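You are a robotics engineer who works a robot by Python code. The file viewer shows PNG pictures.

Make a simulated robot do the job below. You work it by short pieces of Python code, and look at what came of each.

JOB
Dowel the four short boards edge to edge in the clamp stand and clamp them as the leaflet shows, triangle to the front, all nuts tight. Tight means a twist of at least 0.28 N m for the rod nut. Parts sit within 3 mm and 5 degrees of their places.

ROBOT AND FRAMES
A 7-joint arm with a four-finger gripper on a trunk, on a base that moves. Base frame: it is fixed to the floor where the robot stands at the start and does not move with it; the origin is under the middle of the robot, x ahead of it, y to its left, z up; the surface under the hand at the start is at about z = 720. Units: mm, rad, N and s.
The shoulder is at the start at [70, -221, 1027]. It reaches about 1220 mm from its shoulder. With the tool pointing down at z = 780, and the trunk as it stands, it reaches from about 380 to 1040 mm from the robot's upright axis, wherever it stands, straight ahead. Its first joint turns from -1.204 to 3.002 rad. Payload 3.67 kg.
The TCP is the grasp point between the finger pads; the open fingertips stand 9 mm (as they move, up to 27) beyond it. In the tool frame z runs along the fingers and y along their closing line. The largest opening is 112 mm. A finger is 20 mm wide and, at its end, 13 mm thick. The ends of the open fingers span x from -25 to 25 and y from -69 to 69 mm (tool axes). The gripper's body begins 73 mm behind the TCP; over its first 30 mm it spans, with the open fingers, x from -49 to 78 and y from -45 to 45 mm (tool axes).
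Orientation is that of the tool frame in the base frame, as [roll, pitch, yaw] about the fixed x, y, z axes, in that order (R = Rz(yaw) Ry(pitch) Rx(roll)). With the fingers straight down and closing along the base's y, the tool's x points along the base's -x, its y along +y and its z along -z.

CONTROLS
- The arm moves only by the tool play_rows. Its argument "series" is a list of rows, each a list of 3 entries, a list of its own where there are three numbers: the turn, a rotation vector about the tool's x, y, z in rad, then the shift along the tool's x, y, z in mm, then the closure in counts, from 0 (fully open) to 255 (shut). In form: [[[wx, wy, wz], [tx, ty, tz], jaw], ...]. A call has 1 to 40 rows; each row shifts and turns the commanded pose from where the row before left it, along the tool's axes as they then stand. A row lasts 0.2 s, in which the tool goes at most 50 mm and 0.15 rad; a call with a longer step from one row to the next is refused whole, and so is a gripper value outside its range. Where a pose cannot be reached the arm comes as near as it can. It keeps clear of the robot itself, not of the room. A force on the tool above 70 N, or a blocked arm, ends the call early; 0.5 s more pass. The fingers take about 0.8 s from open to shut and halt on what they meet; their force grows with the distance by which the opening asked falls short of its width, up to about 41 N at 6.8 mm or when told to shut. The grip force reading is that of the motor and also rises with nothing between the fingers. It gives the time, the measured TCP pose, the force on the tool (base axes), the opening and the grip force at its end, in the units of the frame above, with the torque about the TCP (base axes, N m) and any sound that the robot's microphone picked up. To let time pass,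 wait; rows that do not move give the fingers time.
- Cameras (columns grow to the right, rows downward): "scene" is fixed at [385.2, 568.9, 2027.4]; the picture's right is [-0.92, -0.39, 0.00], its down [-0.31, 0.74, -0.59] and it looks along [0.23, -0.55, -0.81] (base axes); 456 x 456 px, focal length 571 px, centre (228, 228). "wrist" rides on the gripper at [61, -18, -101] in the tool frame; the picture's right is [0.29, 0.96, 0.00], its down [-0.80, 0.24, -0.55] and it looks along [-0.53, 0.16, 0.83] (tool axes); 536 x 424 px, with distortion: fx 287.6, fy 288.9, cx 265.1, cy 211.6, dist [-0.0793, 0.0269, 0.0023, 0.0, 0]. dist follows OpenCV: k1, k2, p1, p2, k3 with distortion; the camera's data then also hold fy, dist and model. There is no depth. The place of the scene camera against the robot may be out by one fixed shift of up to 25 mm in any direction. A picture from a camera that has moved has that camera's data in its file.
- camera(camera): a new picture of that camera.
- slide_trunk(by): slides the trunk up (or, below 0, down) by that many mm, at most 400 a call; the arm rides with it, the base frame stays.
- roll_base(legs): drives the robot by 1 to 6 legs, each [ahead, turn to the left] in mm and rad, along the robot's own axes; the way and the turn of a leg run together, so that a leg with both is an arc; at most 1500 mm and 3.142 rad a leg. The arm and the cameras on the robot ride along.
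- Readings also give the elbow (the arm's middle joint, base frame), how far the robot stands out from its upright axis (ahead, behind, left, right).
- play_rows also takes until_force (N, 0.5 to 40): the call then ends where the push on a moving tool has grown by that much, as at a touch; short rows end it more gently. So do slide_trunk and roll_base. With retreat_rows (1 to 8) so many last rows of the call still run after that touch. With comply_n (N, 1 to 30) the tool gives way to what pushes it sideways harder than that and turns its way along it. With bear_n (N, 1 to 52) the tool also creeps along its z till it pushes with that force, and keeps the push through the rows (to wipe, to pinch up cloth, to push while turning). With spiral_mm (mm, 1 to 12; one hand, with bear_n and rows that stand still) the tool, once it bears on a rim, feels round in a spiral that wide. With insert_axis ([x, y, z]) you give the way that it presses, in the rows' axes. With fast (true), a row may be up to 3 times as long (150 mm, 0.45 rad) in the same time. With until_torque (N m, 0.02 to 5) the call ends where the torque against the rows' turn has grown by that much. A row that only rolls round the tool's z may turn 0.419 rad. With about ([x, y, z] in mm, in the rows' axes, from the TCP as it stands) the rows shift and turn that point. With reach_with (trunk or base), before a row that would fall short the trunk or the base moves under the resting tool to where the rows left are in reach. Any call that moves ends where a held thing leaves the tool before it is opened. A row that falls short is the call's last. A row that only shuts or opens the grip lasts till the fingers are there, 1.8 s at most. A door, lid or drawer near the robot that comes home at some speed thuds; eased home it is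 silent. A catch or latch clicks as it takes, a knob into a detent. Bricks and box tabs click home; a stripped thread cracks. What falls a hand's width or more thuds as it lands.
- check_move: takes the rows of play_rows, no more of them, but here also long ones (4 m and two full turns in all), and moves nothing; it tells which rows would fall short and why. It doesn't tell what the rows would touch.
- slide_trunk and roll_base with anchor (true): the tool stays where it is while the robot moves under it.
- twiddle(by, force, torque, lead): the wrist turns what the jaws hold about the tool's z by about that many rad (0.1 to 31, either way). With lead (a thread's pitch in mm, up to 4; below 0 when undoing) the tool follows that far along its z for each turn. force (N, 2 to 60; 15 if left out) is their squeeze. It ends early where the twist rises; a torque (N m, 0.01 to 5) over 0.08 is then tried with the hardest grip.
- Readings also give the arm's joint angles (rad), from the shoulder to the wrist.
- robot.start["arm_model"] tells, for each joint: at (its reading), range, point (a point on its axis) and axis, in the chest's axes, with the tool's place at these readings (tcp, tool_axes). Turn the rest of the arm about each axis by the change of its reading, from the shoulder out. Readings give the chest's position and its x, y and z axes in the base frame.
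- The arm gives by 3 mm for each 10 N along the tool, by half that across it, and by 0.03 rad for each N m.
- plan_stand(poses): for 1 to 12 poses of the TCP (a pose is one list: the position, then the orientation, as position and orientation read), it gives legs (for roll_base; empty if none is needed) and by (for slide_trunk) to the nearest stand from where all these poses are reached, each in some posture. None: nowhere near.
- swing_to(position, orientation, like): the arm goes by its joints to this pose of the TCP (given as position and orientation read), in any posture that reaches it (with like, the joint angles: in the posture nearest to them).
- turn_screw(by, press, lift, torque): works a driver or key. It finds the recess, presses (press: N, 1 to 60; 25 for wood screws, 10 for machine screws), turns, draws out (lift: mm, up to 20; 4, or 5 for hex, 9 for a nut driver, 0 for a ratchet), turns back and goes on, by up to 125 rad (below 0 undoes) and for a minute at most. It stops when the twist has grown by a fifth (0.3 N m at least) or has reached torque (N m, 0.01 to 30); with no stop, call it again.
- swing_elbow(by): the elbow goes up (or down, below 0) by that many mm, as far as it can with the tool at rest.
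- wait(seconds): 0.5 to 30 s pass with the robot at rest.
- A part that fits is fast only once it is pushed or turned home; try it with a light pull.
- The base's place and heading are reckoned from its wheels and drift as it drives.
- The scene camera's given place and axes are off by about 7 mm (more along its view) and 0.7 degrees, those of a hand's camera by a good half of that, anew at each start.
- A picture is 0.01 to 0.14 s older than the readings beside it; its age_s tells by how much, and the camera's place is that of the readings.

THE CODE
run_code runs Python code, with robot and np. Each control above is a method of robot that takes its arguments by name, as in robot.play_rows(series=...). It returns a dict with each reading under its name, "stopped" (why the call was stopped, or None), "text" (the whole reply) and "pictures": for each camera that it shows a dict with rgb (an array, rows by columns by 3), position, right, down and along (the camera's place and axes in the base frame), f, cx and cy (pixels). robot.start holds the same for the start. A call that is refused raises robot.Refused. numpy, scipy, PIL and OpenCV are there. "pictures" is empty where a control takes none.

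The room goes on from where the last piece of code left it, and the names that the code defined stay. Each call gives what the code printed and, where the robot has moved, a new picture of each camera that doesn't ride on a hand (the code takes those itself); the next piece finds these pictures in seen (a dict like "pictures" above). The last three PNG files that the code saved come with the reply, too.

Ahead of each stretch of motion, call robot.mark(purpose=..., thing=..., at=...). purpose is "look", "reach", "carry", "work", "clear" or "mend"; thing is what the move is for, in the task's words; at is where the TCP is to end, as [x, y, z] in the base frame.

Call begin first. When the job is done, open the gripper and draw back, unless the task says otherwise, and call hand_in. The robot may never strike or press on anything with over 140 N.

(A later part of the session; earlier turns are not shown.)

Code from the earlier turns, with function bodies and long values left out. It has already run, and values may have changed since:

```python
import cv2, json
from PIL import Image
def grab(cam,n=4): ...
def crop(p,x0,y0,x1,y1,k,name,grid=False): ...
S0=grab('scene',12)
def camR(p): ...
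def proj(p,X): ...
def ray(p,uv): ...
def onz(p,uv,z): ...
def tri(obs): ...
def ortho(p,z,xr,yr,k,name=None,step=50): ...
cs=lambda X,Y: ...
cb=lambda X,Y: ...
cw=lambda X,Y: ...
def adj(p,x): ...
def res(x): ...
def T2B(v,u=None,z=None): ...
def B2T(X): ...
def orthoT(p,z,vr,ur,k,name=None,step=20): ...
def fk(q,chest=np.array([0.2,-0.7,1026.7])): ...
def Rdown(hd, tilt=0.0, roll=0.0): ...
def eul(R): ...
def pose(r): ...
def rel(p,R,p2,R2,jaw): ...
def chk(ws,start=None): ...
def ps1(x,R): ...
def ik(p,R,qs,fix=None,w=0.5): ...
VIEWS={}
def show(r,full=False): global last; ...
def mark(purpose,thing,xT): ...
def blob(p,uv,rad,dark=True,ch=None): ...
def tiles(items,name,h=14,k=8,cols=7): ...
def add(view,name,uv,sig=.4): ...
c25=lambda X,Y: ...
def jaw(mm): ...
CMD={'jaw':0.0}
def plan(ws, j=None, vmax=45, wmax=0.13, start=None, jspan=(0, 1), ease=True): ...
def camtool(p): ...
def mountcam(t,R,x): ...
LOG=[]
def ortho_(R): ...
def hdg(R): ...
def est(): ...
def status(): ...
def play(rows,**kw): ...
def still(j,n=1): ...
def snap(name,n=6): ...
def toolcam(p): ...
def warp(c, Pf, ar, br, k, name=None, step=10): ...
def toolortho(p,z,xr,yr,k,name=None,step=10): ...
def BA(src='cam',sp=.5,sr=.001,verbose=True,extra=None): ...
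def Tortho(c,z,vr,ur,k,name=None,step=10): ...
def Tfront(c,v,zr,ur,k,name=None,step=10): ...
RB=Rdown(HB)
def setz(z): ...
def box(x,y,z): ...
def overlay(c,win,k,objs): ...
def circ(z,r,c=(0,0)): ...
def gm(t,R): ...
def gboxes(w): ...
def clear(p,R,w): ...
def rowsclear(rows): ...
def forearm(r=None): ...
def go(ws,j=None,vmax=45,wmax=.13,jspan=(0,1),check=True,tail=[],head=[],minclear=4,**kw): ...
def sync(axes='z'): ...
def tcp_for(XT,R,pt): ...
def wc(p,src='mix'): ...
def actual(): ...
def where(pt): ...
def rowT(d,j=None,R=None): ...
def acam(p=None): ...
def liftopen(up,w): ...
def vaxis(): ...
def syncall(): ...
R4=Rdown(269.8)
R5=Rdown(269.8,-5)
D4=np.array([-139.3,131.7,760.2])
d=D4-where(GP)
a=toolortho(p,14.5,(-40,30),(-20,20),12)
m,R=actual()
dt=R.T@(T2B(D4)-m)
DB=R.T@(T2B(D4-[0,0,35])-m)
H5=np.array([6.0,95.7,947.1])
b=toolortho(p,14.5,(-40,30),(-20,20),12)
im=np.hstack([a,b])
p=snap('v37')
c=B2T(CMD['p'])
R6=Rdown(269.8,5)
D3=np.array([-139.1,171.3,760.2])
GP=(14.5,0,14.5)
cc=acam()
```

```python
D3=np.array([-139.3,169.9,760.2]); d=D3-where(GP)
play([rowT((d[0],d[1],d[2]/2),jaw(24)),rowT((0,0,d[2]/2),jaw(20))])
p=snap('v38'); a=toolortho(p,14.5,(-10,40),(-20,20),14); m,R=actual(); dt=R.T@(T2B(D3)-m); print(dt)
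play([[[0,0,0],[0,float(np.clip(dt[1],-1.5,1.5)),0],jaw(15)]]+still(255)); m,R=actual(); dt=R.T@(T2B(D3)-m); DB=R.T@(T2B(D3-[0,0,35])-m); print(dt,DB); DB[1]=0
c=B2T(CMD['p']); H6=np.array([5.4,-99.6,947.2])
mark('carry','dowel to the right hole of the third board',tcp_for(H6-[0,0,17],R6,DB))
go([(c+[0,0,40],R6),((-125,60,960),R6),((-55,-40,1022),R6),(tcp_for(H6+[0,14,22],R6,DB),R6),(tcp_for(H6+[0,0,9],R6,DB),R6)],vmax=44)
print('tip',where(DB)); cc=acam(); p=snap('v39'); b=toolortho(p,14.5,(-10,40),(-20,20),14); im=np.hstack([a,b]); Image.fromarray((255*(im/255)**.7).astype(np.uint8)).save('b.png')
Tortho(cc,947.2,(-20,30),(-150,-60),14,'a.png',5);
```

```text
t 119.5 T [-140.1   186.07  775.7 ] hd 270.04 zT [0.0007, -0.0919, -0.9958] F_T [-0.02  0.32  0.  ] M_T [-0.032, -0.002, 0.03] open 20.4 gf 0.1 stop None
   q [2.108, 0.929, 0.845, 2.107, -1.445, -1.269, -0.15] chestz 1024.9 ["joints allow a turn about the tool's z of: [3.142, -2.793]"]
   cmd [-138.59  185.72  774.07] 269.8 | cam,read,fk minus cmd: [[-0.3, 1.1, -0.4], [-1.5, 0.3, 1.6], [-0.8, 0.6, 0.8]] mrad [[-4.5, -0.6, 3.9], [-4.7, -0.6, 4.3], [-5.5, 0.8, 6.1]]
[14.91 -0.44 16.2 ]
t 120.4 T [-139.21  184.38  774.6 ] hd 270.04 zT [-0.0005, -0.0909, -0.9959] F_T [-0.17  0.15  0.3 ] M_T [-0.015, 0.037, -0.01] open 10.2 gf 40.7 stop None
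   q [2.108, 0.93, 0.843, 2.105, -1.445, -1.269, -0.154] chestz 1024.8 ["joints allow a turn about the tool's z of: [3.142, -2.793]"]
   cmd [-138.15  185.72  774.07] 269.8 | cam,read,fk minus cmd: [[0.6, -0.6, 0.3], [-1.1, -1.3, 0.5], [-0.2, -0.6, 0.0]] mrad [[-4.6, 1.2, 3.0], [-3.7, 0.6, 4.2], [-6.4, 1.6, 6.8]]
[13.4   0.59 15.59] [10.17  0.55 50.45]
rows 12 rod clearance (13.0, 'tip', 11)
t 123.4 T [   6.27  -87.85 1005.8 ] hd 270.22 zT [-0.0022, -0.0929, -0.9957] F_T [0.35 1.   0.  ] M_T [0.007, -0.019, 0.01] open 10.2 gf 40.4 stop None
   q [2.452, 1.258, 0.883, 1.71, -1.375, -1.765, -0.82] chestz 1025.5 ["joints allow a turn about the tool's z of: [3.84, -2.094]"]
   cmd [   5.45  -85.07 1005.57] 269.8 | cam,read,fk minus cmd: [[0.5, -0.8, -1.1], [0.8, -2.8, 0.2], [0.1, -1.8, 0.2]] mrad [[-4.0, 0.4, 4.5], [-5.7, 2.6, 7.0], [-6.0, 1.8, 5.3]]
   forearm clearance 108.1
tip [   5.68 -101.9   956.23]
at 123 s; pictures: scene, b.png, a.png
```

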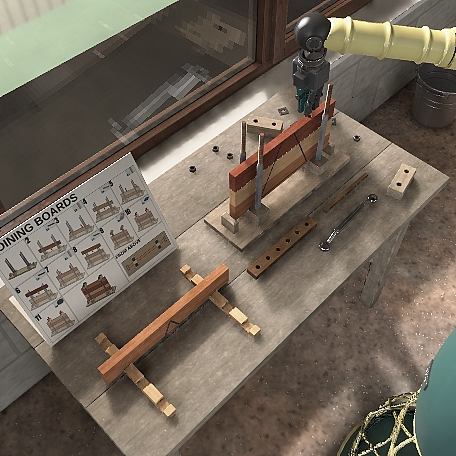

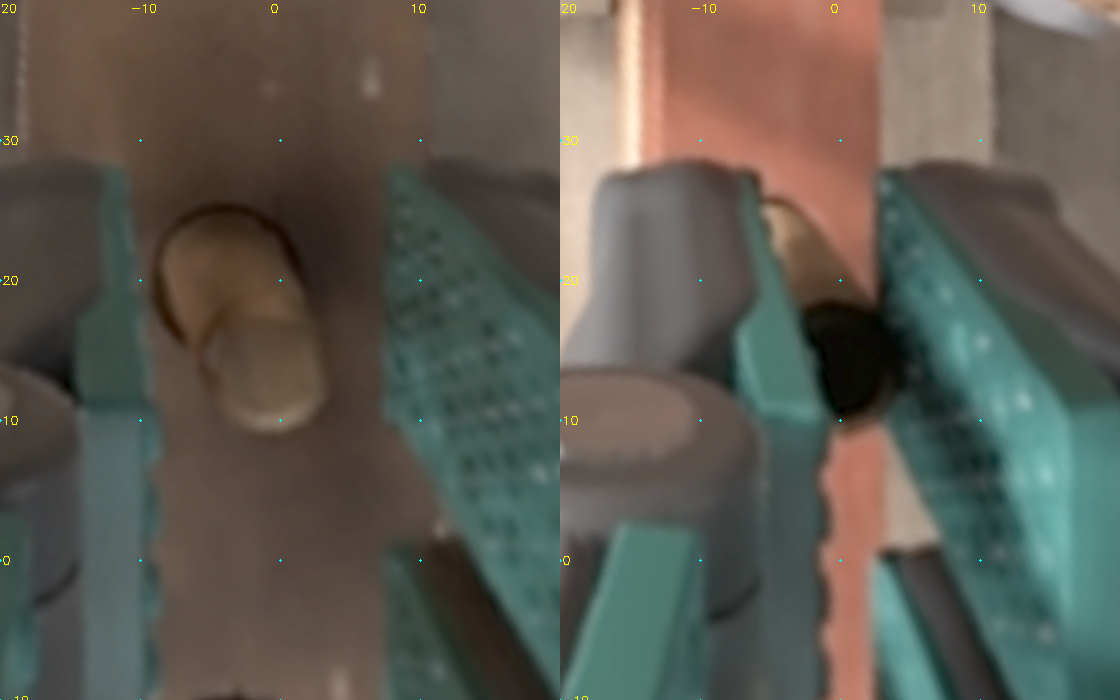

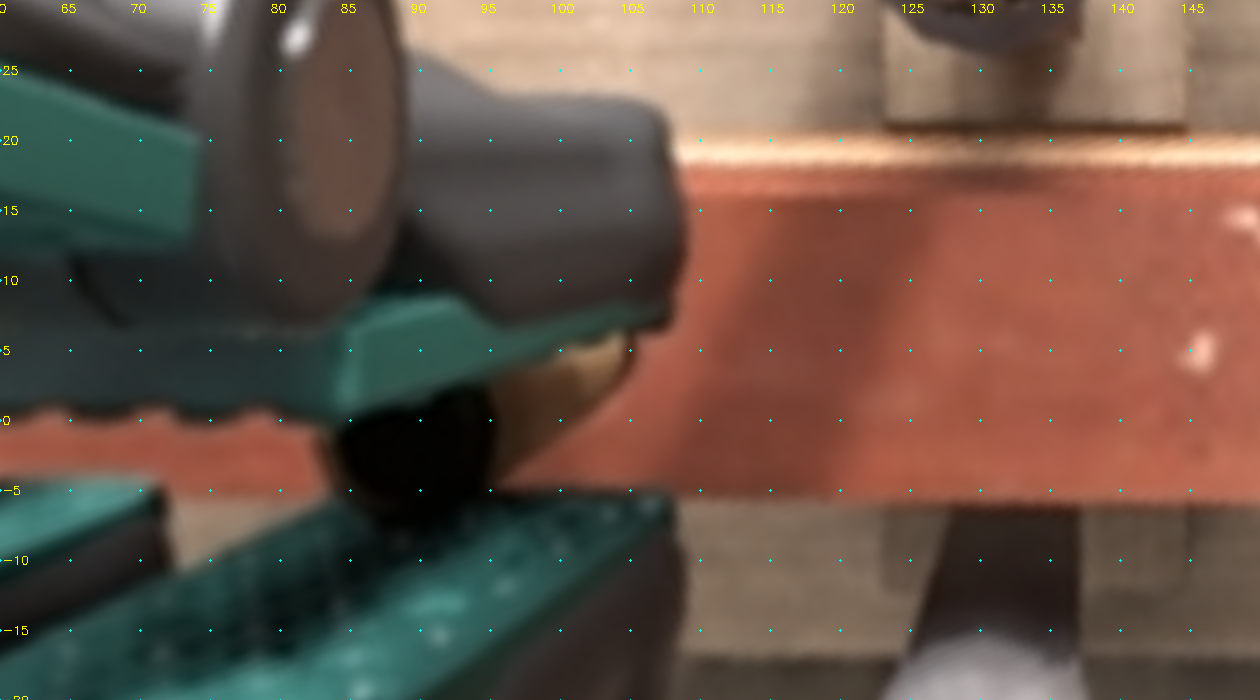

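```python
mark('work','dowel into the right hole of the third board',tcp_for(H6-[0,0,17],R6,DB))
r=play([rowT((-.3,2.3,-3))]+[rowT((0,0,-3.7))]*6,until_force=14)
print('tip',where(DB))
```

```text
t 125.2 T [  5.01 -84.47 994.8 ] hd 269.99 zT [0.0006, -0.0988, -0.9951] F_T [ 0.19 -2.08  3.6 ] M_T [-0.165, 0.009, -0.01] open 10.2 gf 40.5 stop stopped in row 7: the force on the tool changed by as much as was asked; the commanded pose now lies on the row's line, as far along as the tool got
   q [2.447, 1.257, 0.869, 1.721, -1.384, -1.747, -0.81] chestz 1025.4 ["joints allow a turn about the tool's z of: [3.84, -2.094]", "stopped in row 7: the force on the tool changed by as much as was asked; the commanded pose now lies on the row's line, as far along as the tool got"]
   cmd [  5.15 -82.77 980.37] 269.8 | cam,read,fk minus cmd: [[1.3, -1.2, 13.0], [-0.1, -1.7, 14.4], [0.5, -1.8, 14.5]] mrad [[-11.5, -1.0, 1.7], [-11.7, -0.6, 3.3], [-13.1, -1.6, 3.4]]
tip [  5.44 -99.61 945.33]
at 125 s; pictures: scene
```

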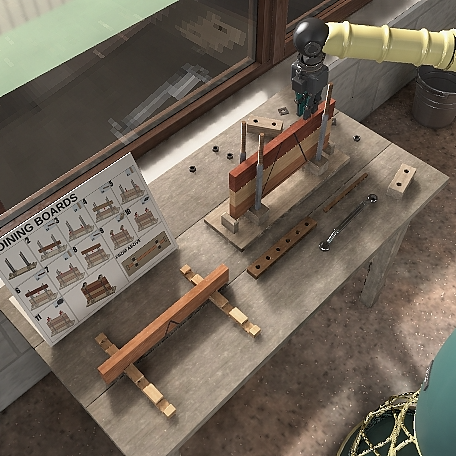

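```python
sync(); cc=acam(grab('wrist',10)); p=snap('v40'); b=toolortho(p,14.5,(-10,40),(-20,20),14); a=toolortho(VIEWS['v39'],14.5,(-10,40),(-20,20),14); im=np.hstack([a,b]); Image.fromarray((255*(im/255)**.7).astype(np.uint8)).save('b.png')
Tortho(cc,947.2,(-10,20),(-120,-80),24,'a.png',5);
```

```text
synced [  5.15 -82.77 994.52]
at 125 s; pictures: b.png, a.png
```

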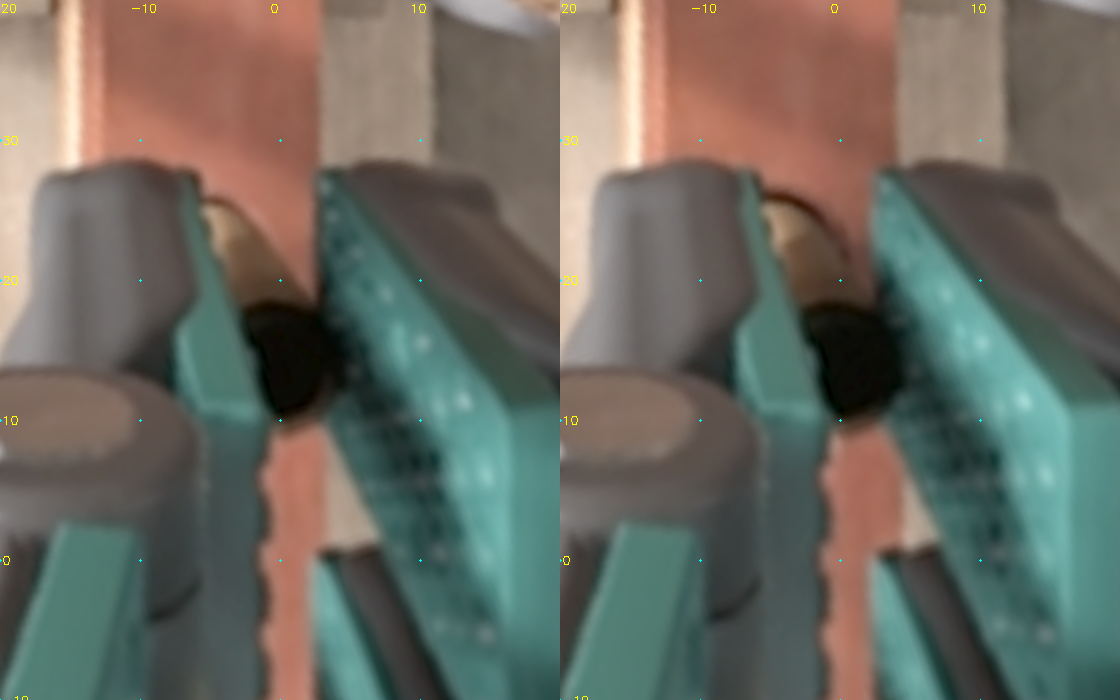

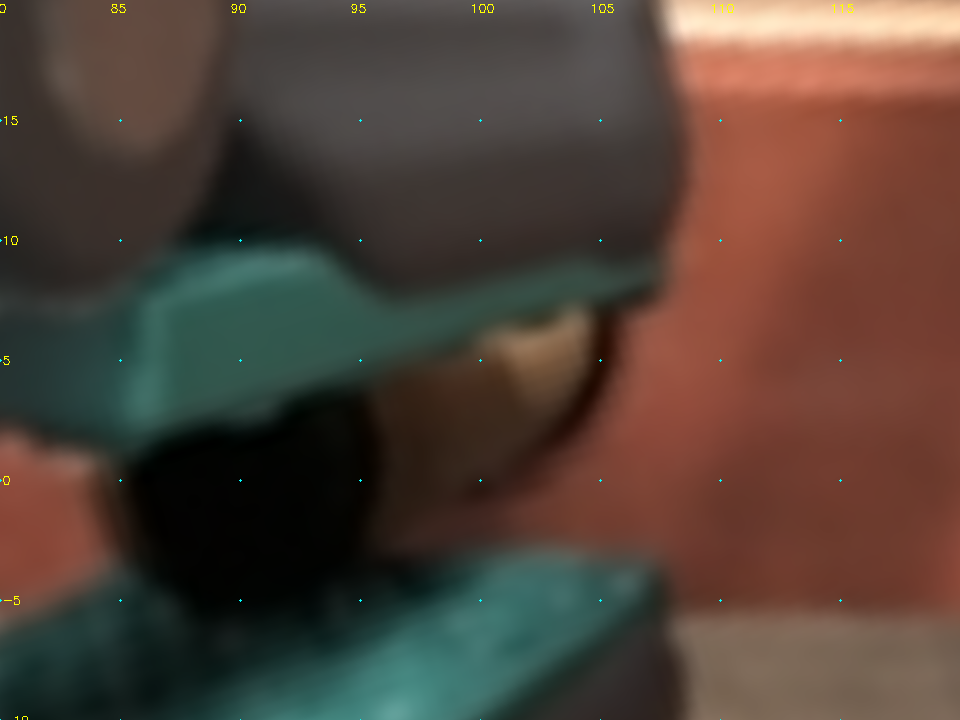

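```python
r=play([rowT((0,-1.3,.5))]+[rowT((0,0,-3))]*6,until_force=14)
print('tip',where(DB))
```

```text
t 127.0 T [  4.69 -84.49 978.8 ] hd 270.1 zT [0.0027, -0.0869, -0.9962] F_T [ 0.93 -1.24  5.2 ] M_T [-0.1, -0.019, 0.0] open 10.2 gf 40.6 stop None
   q [2.438, 1.269, 0.857, 1.733, -1.389, -1.719, -0.808] chestz 1025.6 ["joints allow a turn about the tool's z of: [3.84, -2.094]"]
   cmd [  5.15 -84.07 977.02] 269.8 | cam,read,fk minus cmd: [[1.4, 0.6, 1.8], [-0.5, -0.4, 1.8], [0.0, -0.2, 2.0]] mrad [[0.8, -2.7, 3.2], [0.3, -2.6, 5.5], [-1.5, -2.5, 3.9]]
tip [  5.29 -98.81 929.65]
at 127 s; pictures: scene
```

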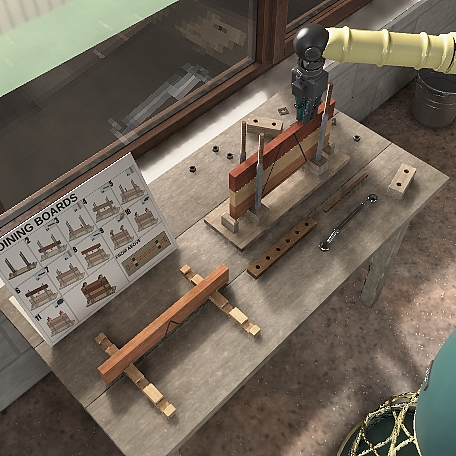

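```python
mark('clear','dowel',[5,-70,1010])
c=liftopen(2,22); p=snap('v41'); toolortho(p,14.5,(-10,40),(-20,20),14,'b.png')
mark('reach','fourth board (with the apex)',[-98.5,530,782])
go([(c+[0,14,28],R6),((-50,-20,1015),R4),((-120,60,1000),R4),((-125,220,940),RB),((-98.5,385,880),RB)],j=jaw(48),vmax=47)
cc=acam(); print(where((0,0,0))); Tortho(cc,786.5,(-125,-70),(315,555),6.5,'a.png',10)
VIEWS['s42']=grab('scene',8); crop(VIEWS['s42'],200,80,350,230,8,'c.png',10)
```

```text
t 127.8 T [  5.75 -84.17 977.4 ] hd 270.1 zT [0.0007, -0.0869, -0.9962] F_T [1.   0.19 0.5 ] M_T [-0.004, -0.045, 0.02] open 21.4 gf 0.1 stop None
   q [2.436, 1.267, 0.855, 1.731, -1.388, -1.717, -0.81] chestz 1025.5 ["joints allow a turn about the tool's z of: [3.84, -2.094]"]
   cmd [  5.15 -84.07 979.02] 269.8 | cam,read,fk minus cmd: [[1.5, 1.3, -2.0], [0.6, -0.1, -1.6], [1.2, -0.1, -1.5]] mrad [[0.6, 0.0, 3.3], [0.3, -0.6, 5.3], [-2.2, -0.4, 5.0]]
   synced [  5.74 -83.9  977.44]
rows 13 rod clearance (12.7, 'cam', 0)
t 130.9 T [-101.53  384.24  881.2 ] hd 269.99 zT [-0.0046, -0.009, -0.9999] F_T [ 0.87 -0.29 -0.5 ] M_T [0.004, -0.009, -0.01] open 48.6 gf 0.0 stop None
   q [2.105, 0.583, 1.011, 1.806, -1.178, -1.262, -0.152] chestz 1025.3 ["joints allow a turn about the tool's z of: [4.189, -2.793]"]
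   cmd [-98.5 385.  880. ] 269.75 | cam,read,fk minus cmd: [[-2.1, 1.0, 0.0], [-3.0, -0.8, 1.2], [-2.5, 0.8, 0.1]] mrad [[-8.2, 1.6, 3.1], [-9.0, 4.6, 4.1], [-9.1, 2.8, 2.8]]
   forearm clearance 115.9
[-101.34  385.09  880.64]
at 131 s; pictures: scene, b.png, a.png, c.png
```

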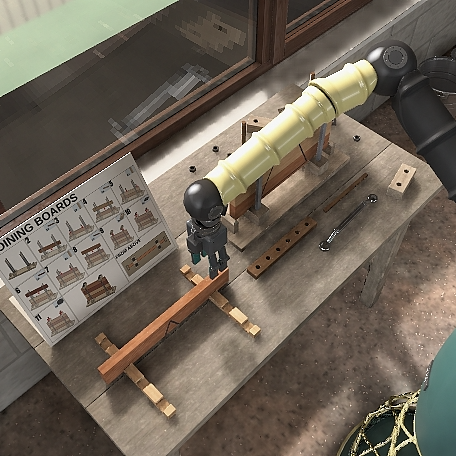

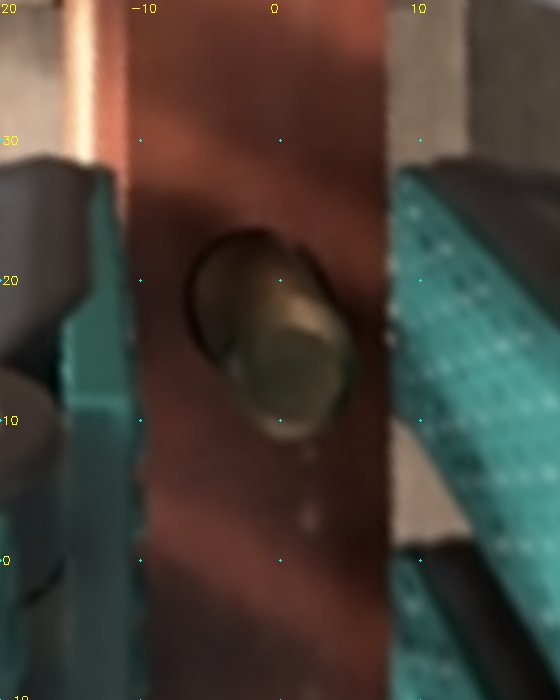

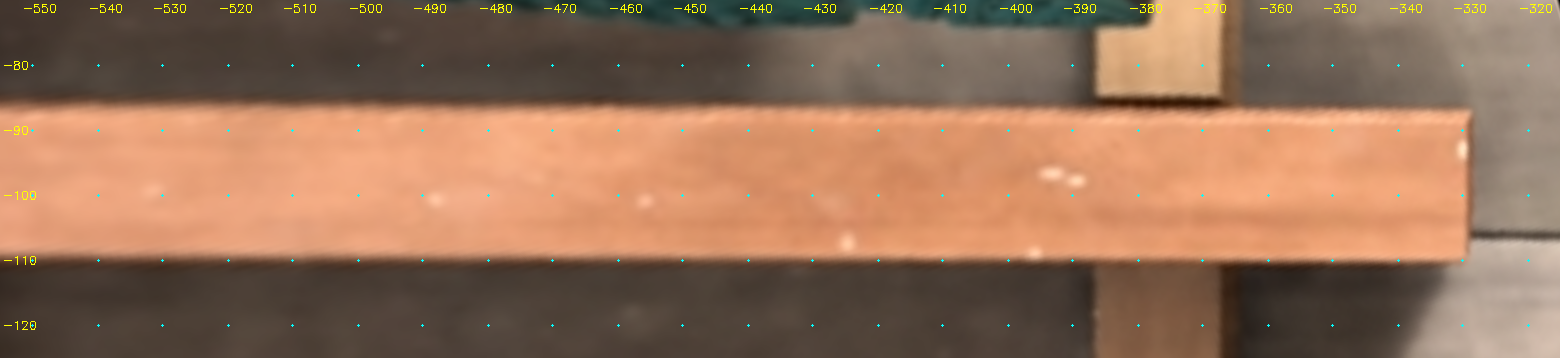

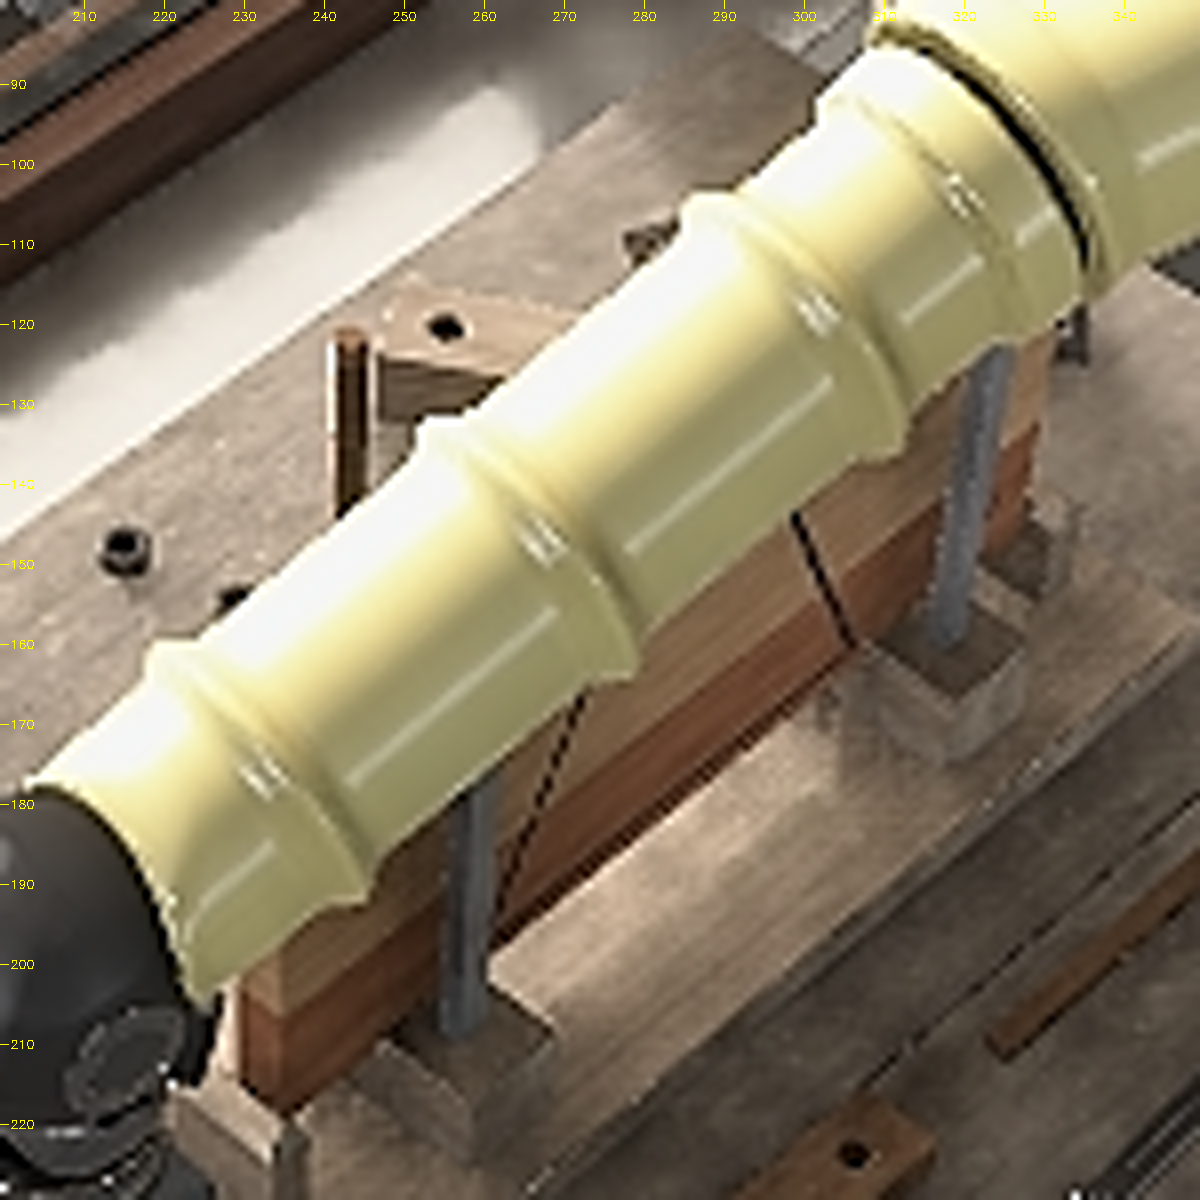

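```python
syncall()
go([((-98.5,515,835),RB),((-98.5,529.5,812),RB),((-98.5,529.5,782.3),RB)],j=jaw(38),vmax=38)
print(where((0,0,0))); p=snap('v43'); toolortho(p,-4.3,(-80,85),(-40,40),7,'a.png');
```

```text
rows 7 rod clearance (168.8, 'cam', 0)
t 133.0 T [-98.55 529.54 782.9 ] hd 269.53 zT [0.0006, 0.003, -1.0] F_T [-0.43  0.26  0.3 ] M_T [-0.017, 0.015, 0.0] open 37.6 gf 0.1 stop None
   q [1.934, 0.311, 1.014, 1.573, -1.194, -1.152, -0.096] chestz 1025.0 ["joints allow a turn about the tool's z of: [3.84, -2.967]"]
   cmd [-98.5 529.5 782.3] 269.75 | cam,read,fk minus cmd: [[0.6, 2.4, 1.2], [-0.0, 0.0, 0.6], [0.0, -0.1, 1.6]] mrad [[4.9, -0.0, -3.9], [3.0, -0.6, -3.9], [4.1, -1.1, -2.7]]
   forearm clearance 107.8
[-98.57 530.05 783.49]
at 133 s; pictures: scene, a.png
```

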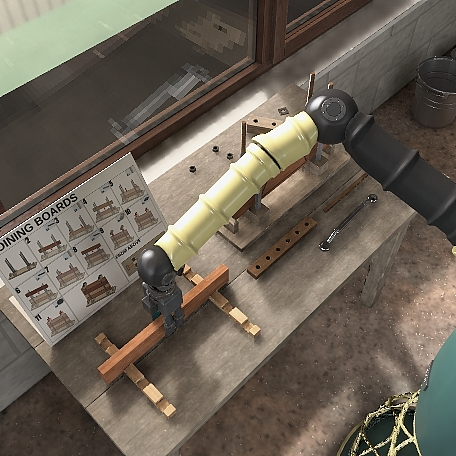

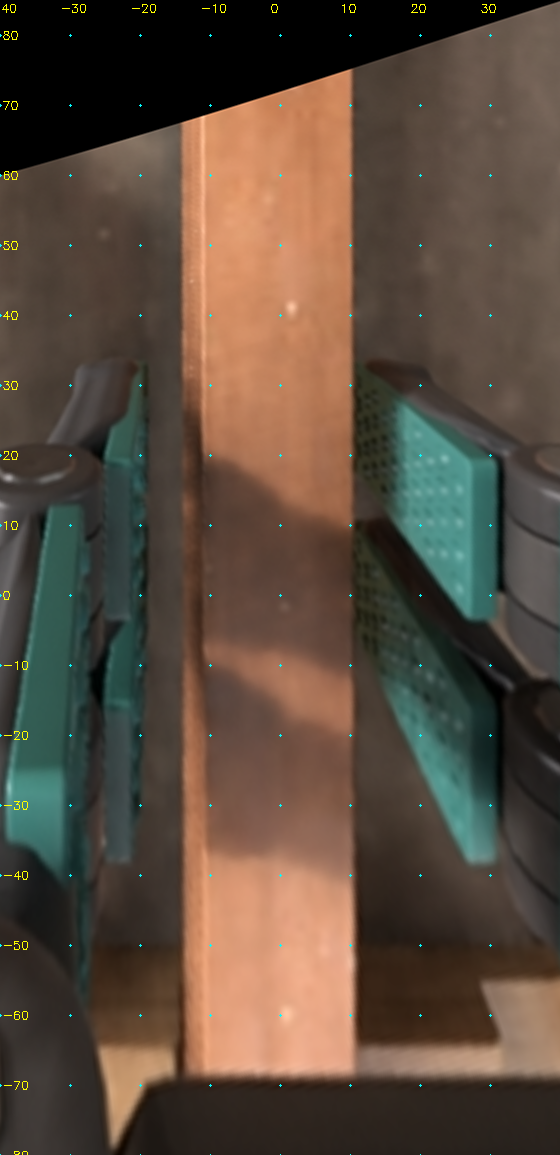

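```python
play(still(255)); p=snap('g4'); a=toolortho(p,-2.8,(-80,85),(-30,30),7)
mark('carry','fourth board onto the dowels',[5.5,-.5,1004])
c=B2T(CMD['p']); RB3=Rdown(269.98)
go([(c+[0,0,75],RB),((-85,390,1080),RB3),((-55,230,1142),RB3),((5,-.5,1144),RB3)],vmax=48)
print(where((0,0,0)))
go([((5.5,-.5,1030),RB3)],vmax=40)
print('holes',where((-.5-95.5,0,57.2)),where((-.5+99.7,0,57.2)))
p=snap('v44'); b=toolortho(p,-2.8,(-80,85),(-30,30),7); Image.fromarray(np.hstack([a,b])).save('a.png')
VIEWS['s44']=grab('scene',8); crop(VIEWS['s44'],200,65,350,215,8,'b.png',10)
cc=acam(); Tortho(cc,734.5,(-160,200),(-80,100),4,'c.png',10);
```

```text
t 133.6 T [-98.66 529.82 782.9 ] hd 269.53 zT [0.0006, 0.003, -1.0] F_T [-0.32  1.6   0.2 ] M_T [0.041, 0.006, 0.03] open 22.0 gf 41.1 stop None
   q [1.934, 0.311, 1.014, 1.573, -1.194, -1.152, -0.096] chestz 1025.0 ['mean force: [-0.21, -0.05, 0.52]', "joints allow a turn about the tool's z of: [3.84, -2.967]"]
   cmd [-98.5 529.5 782.3] 269.75 | cam,read,fk minus cmd: [[0.5, 2.6, 1.2], [-0.2, 0.3, 0.6], [0.0, -0.1, 1.6]] mrad [[5.1, 0.6, -3.2], [3.0, -0.6, -3.9], [4.1, -1.1, -2.7]]
rows 17 rod clearance (51.7, 'tip', 12)
t 135.4 T [-89.18 447.91 987.6 ] hd 269.59 zT [0.0057, 0.009, -0.9999] F_T [-0.48 -0.41  1.1 ] M_T [0.026, -0.011, 0.05] open 0.1 gf 33.5 stop stopped in row 7: the held thing left the tool; the commanded pose is now the measured one
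   q [2.161, 0.48, 1.1, 1.639, -1.059, -1.377, -0.194] chestz 1028.0 ["joints allow a turn about the tool's z of: [4.014, -2.793]", 'stopped in row 7: the held thing left the tool; the commanded pose is now the measured one']
   cmd [   5.    -0.5 1144. ] 269.98 | cam,read,fk minus cmd: [[-92.7, 448.7, -157.3], [-94.2, 448.4, -156.4], [-95.7, 448.0, -155.5]] mrad [[12.3, -2.7, -9.3], [9.0, -5.6, -6.9], [10.9, -3.3, -6.2]]
   forearm clearance 182.5
[-89.42 447.7  987.73]
rows 4 rod clearance (66.0, 'cam', 3)
t 136.6 T [-86.77 448.88 872.8 ] hd 269.59 zT [0.0057, 0.009, -0.9999] F_T [ 0.39 -0.17 -1.1 ] M_T [0.006, 0.013, -0.01] open 0.1 gf 33.1 stop None
   q [2.059, 0.473, 1.03, 1.689, -1.155, -1.237, -0.152] chestz 1025.6 ["joints allow a turn about the tool's z of: [4.014, -2.793]"]
   cmd [   5.5   -0.5 1030. ] 269.98 | cam,read,fk minus cmd: [[-89.6, 449.4, -158.0], [-92.3, 449.4, -157.2], [-92.8, 449.8, -157.7]] mrad [[11.2, -1.5, -9.4], [9.0, -5.6, -6.9], [8.8, -1.3, -6.6]]
   forearm clearance 121.3
holes [-85.45 545.41 816.25] [-87.01 350.22 814.36]
at 137 s; pictures: scene, a.png, b.png, c.png
```

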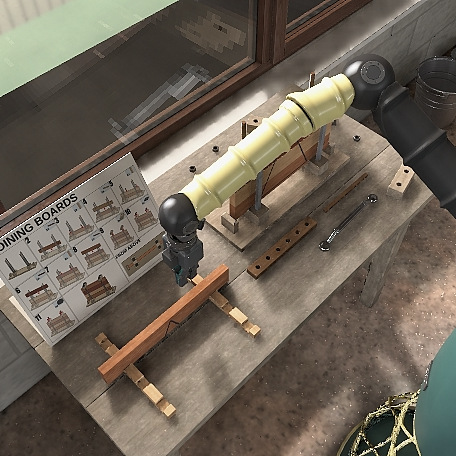

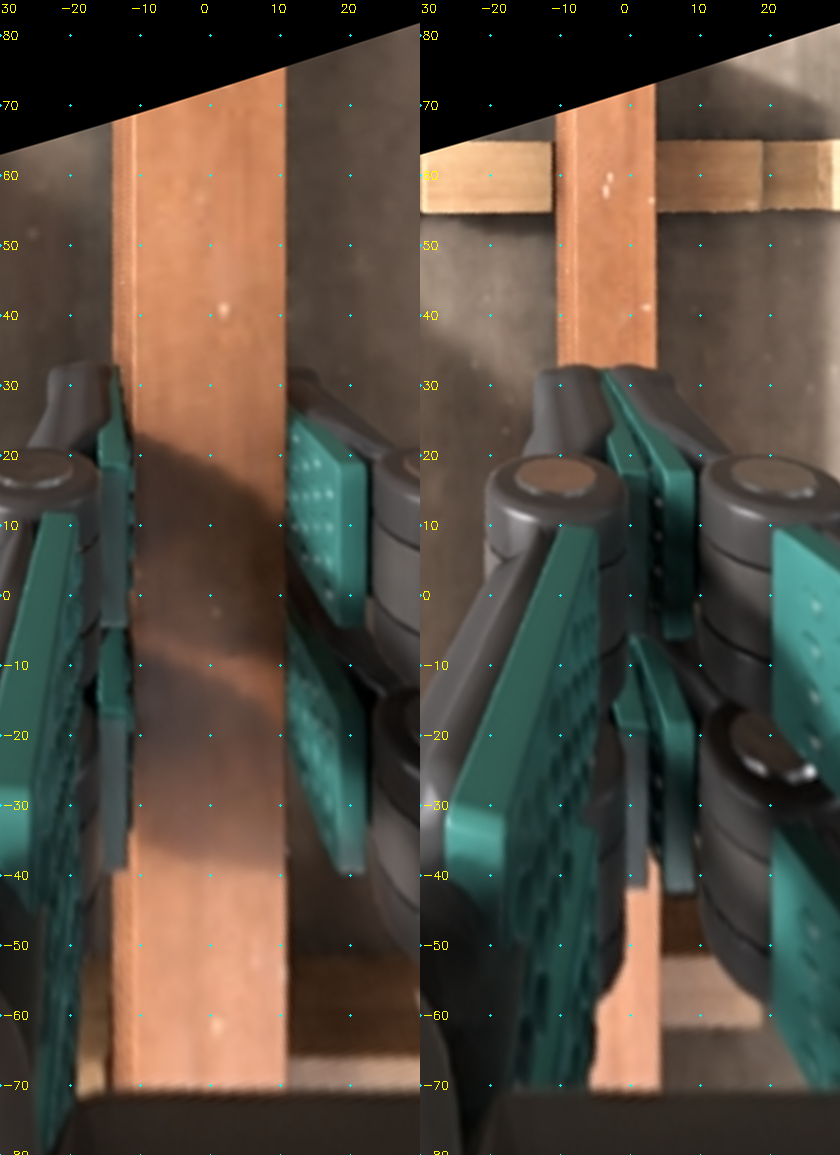

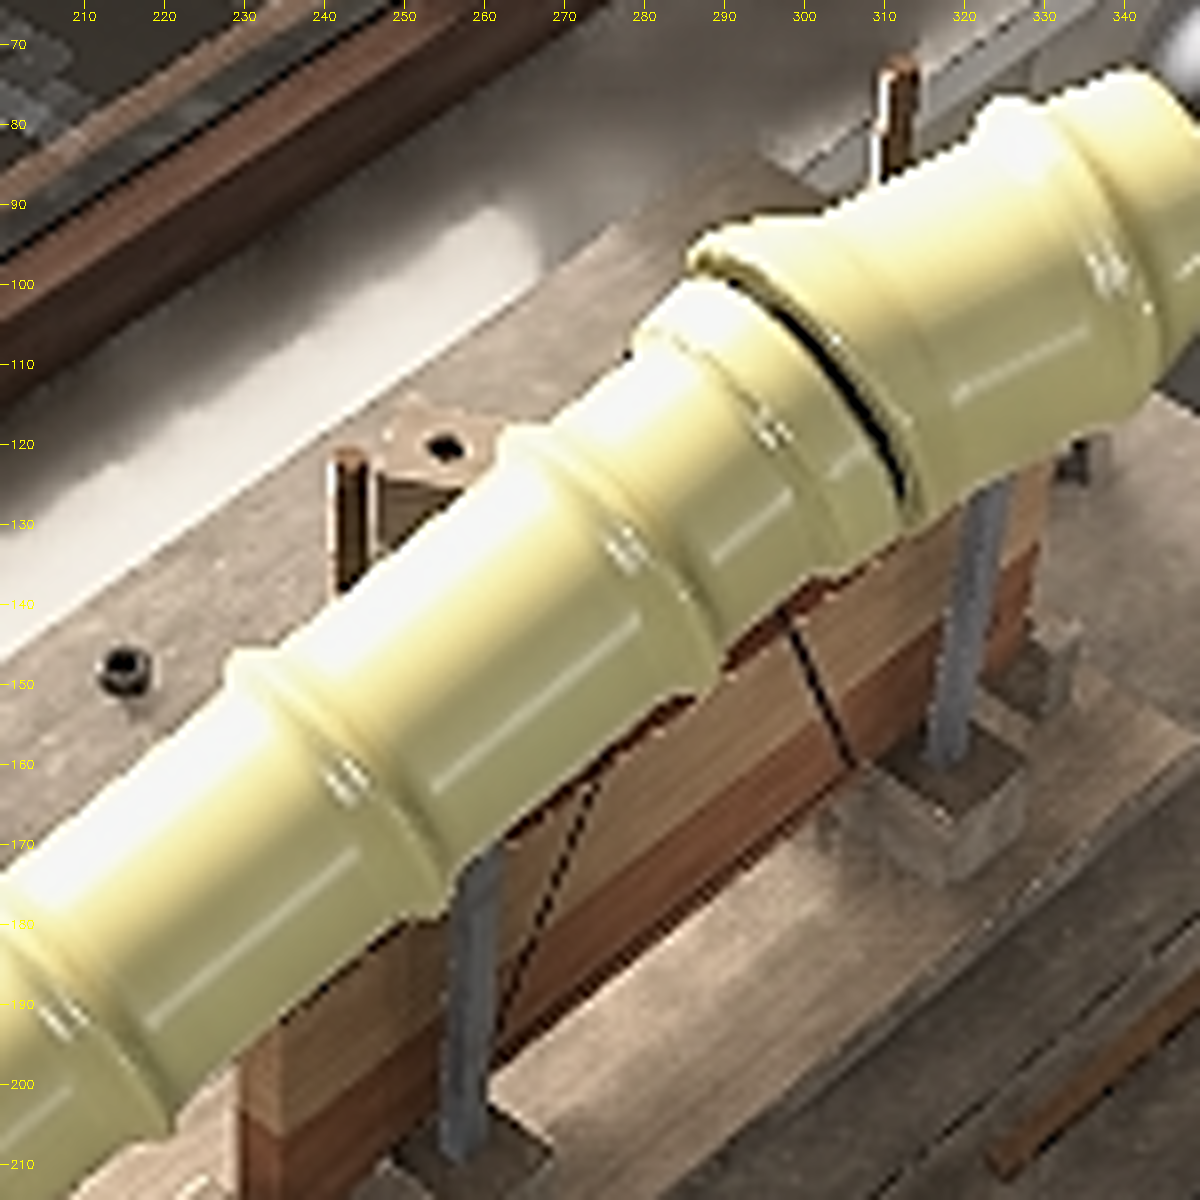

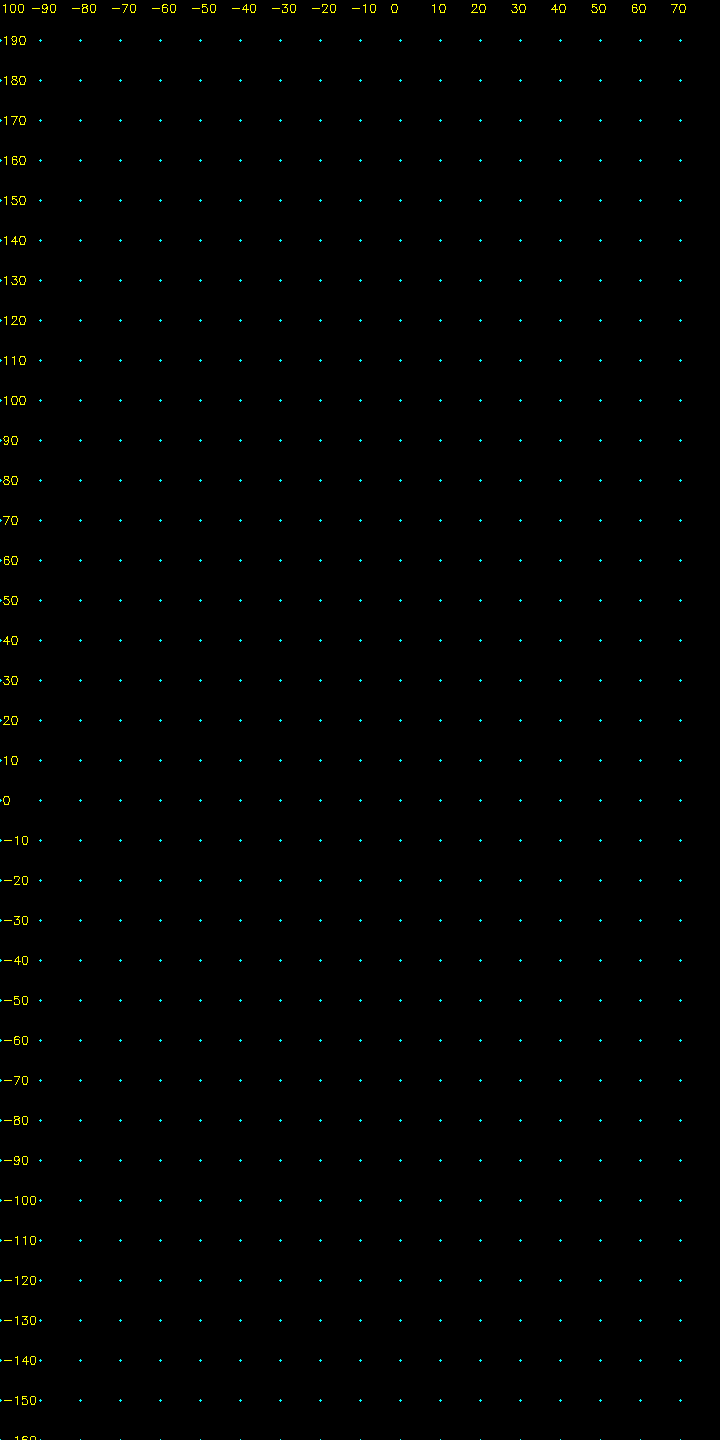

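```python
_play=play
def play(rows,**kw):
    r=_play(rows,**kw)
    if r['stopped'] and not any(k in kw for k in('until_force','until_torque','spiral_mm')) or (r['stopped'] and 'left the tool' in r['stopped']):
        syncall(); raise RuntimeError('stopped: '+r['stopped'])
    return r
syncall(); print(B2T(CMD['p']))
cc=acam(); Tortho(cc,786.5,(-125,-70),(355,595),6.5,'a.png',10)
a=cv2.resize(S0['rgb'][250:430,80:280],None,fx=4,fy=4,interpolation=cv2.INTER_CUBIC); b=cv2.resize(VIEWS['s34']['rgb'][250:430,80:280],None,fx=4,fy=4,interpolation=cv2.INTER_CUBIC); c_=cv2.resize(VIEWS['s44']['rgb'][250:430,80:280],None,fx=4,fy=4,interpolation=cv2.INTER_CUBIC)
Image.fromarray(np.hstack([b,c_])).save('b.png')
print(LOG[-2][4]['text'])
```

```text
[-86.38 448.86 872.51]
time: 135.4
position: [765.6, -52.6, 987.6]
orientation: [-3.136, 0.009, -1.962]
force: [-0.6, -0.2, 1.1]
moment: [0.02, -0.02, 0.05]
opening: 0.1
grip_force: 33.5
joint angles: [2.161, 0.48, 1.1, 1.639, -1.059, -1.377, -0.194]
elbow: [475.0, -433.6, 1277.8]
joints allow a turn about the tool's z of: [4.014, -2.793]
trunk travel left (down, up): [-474.0, 366.0]
robot x, y, heading: [2.3, -2.2, 0.002]
stands out: [823.0, 280.0, 300.0, 528.0]
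chest position: [-1.2, -0.9, 1028.0]
chest axes: [[1.0, 0.0, 0.0005], [0.0, 1.0, 0.0007], [-0.0005, -0.0007, 1.0]]
stopped in row 7: the held thing left the tool; the commanded pose is now the measured one
at 137 s; pictures: a.png, b.png
```

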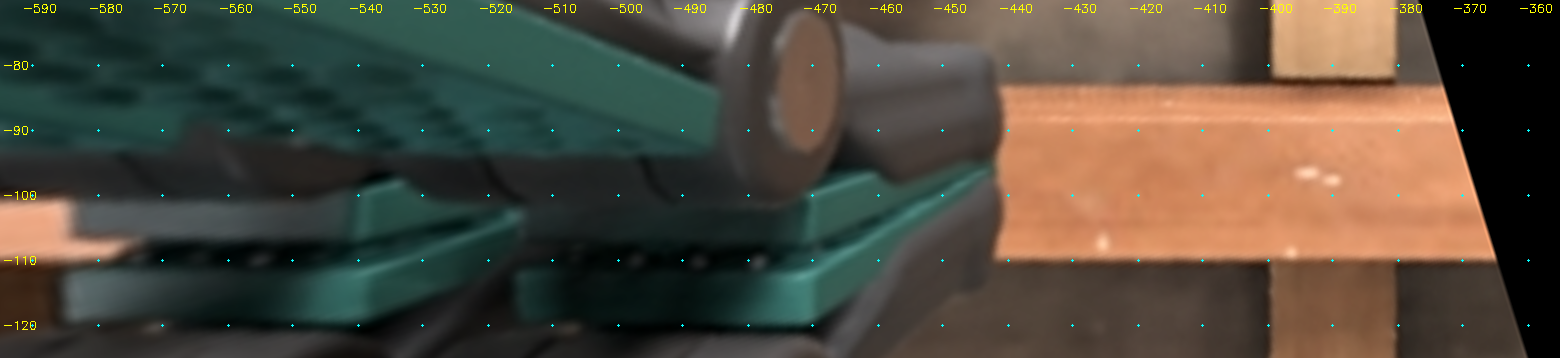

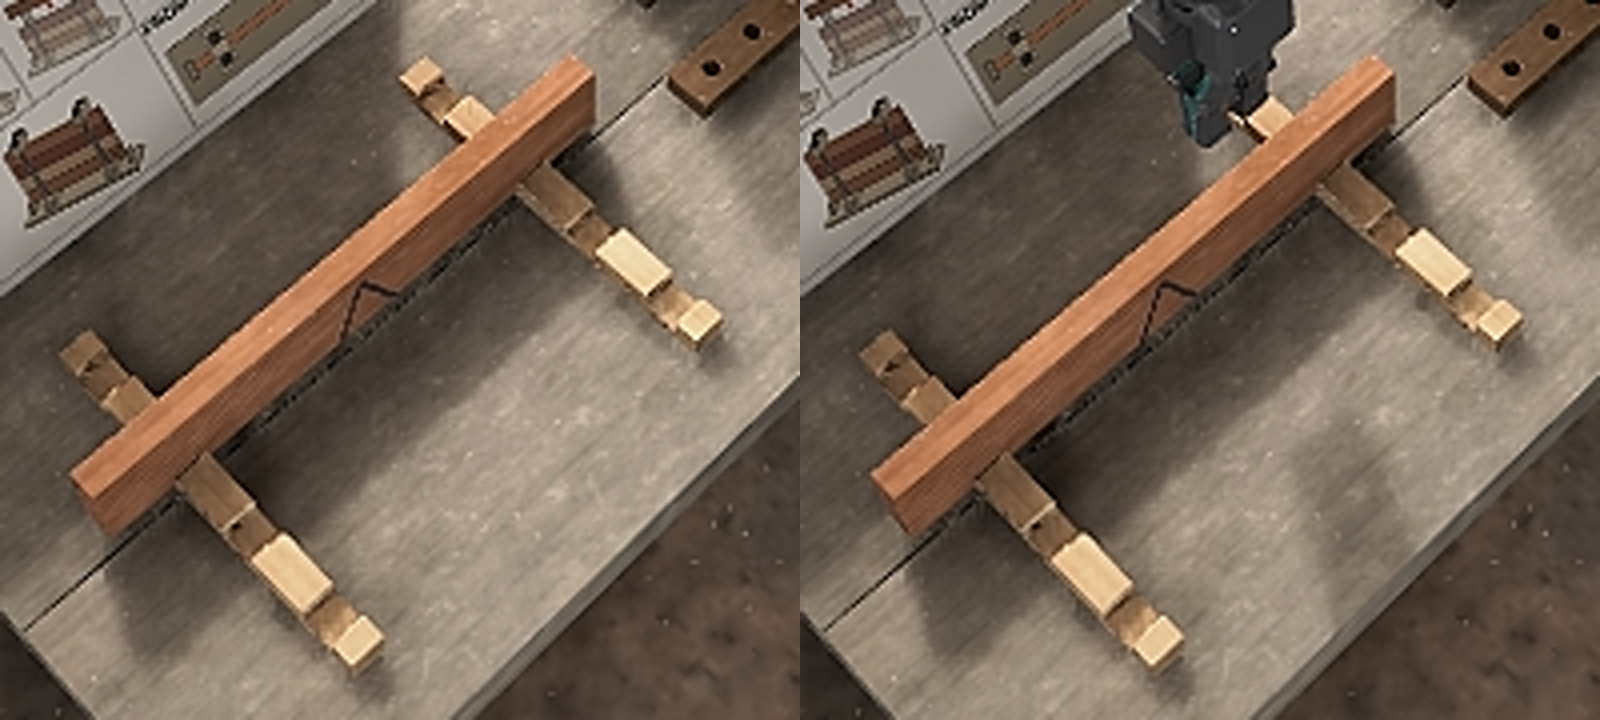

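```python
mark('mend','fourth board: grip anew after it slipped',[-98.5,529.7,781])
go([((-96,510,845),RB),((-98.6,529.7,815),RB),((-98.6,529.7,781),RB)],j=jaw(40),vmax=36,jspan=(0,.5))
print(where((0,0,0))); p=snap('v45'); toolortho(p,-5,(-80,85),(-40,40),7,'a.png');
```

```text
rows 5 rod clearance (228.4, 'cam', 0)
t 138.0 T [-97.92 531.74 780.8 ] hd 269.64 zT [0.0006, -0.001, -1.0] F_T [0.02 0.76 0.1 ] M_T [-0.011, 0.028, 0.0] open 39.9 gf 0.1 stop None
   q [1.927, 0.305, 1.016, 1.567, -1.199, -1.157, -0.093] chestz 1026.1 ["joints allow a turn about the tool's z of: [3.84, -2.967]"]
   cmd [-98.6 529.7 781. ] 269.75 | cam,read,fk minus cmd: [[1.9, 2.9, -1.5], [0.7, 2.0, -0.2], [-0.2, 2.2, 0.3]] mrad [[-1.1, -2.2, -5.8], [-1.0, -0.6, -1.9], [-2.1, -1.8, -2.5]]
   forearm clearance 110.6
[-98.07 531.9  780.69]
at 138 s; pictures: scene, a.png
```

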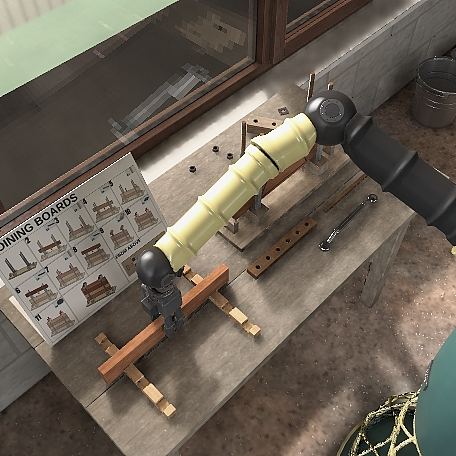

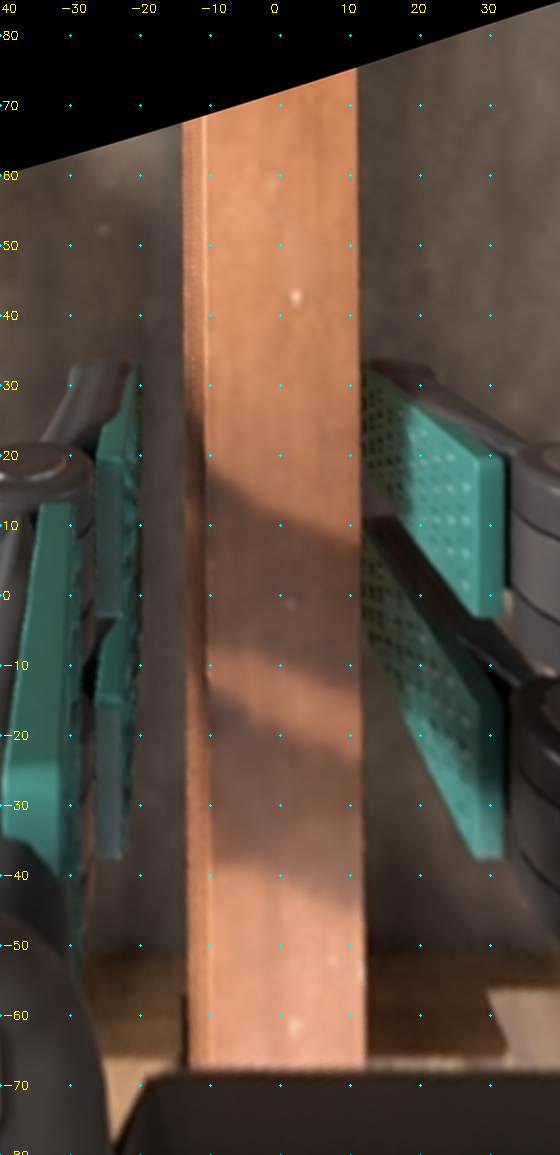

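```python
play([[[0,0,-.007],[0,.8,0],jaw(28)]]+still(255,2))
r=play([rowT((0,0,3))]*7,until_force=15)
p=snap('g5'); toolortho(p,-5.6,(-80,85),(-30,30),7,'a.png'); print(r['text'])
```

```text
t 138.8 T [-99.94 530.6  780.4 ] hd 269.93 zT [0.0046, -0.001, -1.0] F_T [1.39 0.02 0.1 ] M_T [0.08, -0.065, -0.03] open 21.9 gf 41.0 stop None
   q [1.929, 0.307, 1.016, 1.573, -1.203, -1.154, -0.094] chestz 1026.1 ['mean force: [1.39, -1.06, 0.0]', "joints allow a turn about the tool's z of: [3.84, -2.967]"]
   cmd [-99.4 529.7 781. ] 270.15 | cam,read,fk minus cmd: [[0.2, 2.3, -1.0], [-0.5, 0.9, -0.6], [-0.2, 1.6, 0.9]] mrad [[-0.7, -3.1, -6.0], [-1.0, -4.6, -3.9], [0.0, -4.9, -3.7]]
t 140.6 T [-99.51 528.18 802.  ] hd 270.1 zT [0.0006, 0.0, -1.0] F_T [-0.57 -0.45 -2.3 ] M_T [-0.024, -0.021, 0.0] open 21.9 gf 40.8 stop None
   q [1.953, 0.312, 1.021, 1.576, -1.178, -1.171, -0.106] chestz 1026.1 ["joints allow a turn about the tool's z of: [3.84, -2.967]"]
   cmd [-99.4 529.7 802. ] 270.15 | cam,read,fk minus cmd: [[0.5, 2.1, -0.5], [-0.1, -1.5, 0.0], [-0.9, 0.2, -0.8]] mrad [[0.3, -1.2, -3.7], [0.0, -0.6, -0.9], [-0.2, -0.5, -2.0]]
time: 140.6
position: [786.1, 25.7, 802.0]
orientation: [-3.141, 0.0, -1.953]
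force: [-0.7, -0.2, -2.3]
moment: [-0.03, -0.01, 0.0]
opening: 21.9
grip_force: 40.8
joint angles: [1.953, 0.312, 1.021, 1.576, -1.178, -1.171, -0.106]
elbow: [545.7, -349.6, 1199.3]
joints allow a turn about the tool's z of: [3.84, -2.967]
trunk travel left (down, up): [-474.0, 366.0]
robot x, y, heading: [2.2, -2.2, 0.002]
stands out: [847.0, 280.0, 300.0, 444.0]
chest position: [0.7, -0.4, 1026.1]
chest axes: [[1.0, 0.0, -0.0004], [0.0, 1.0, 0.0002], [0.0004, -0.0002, 1.0]]
at 141 s; pictures: scene, a.png
```

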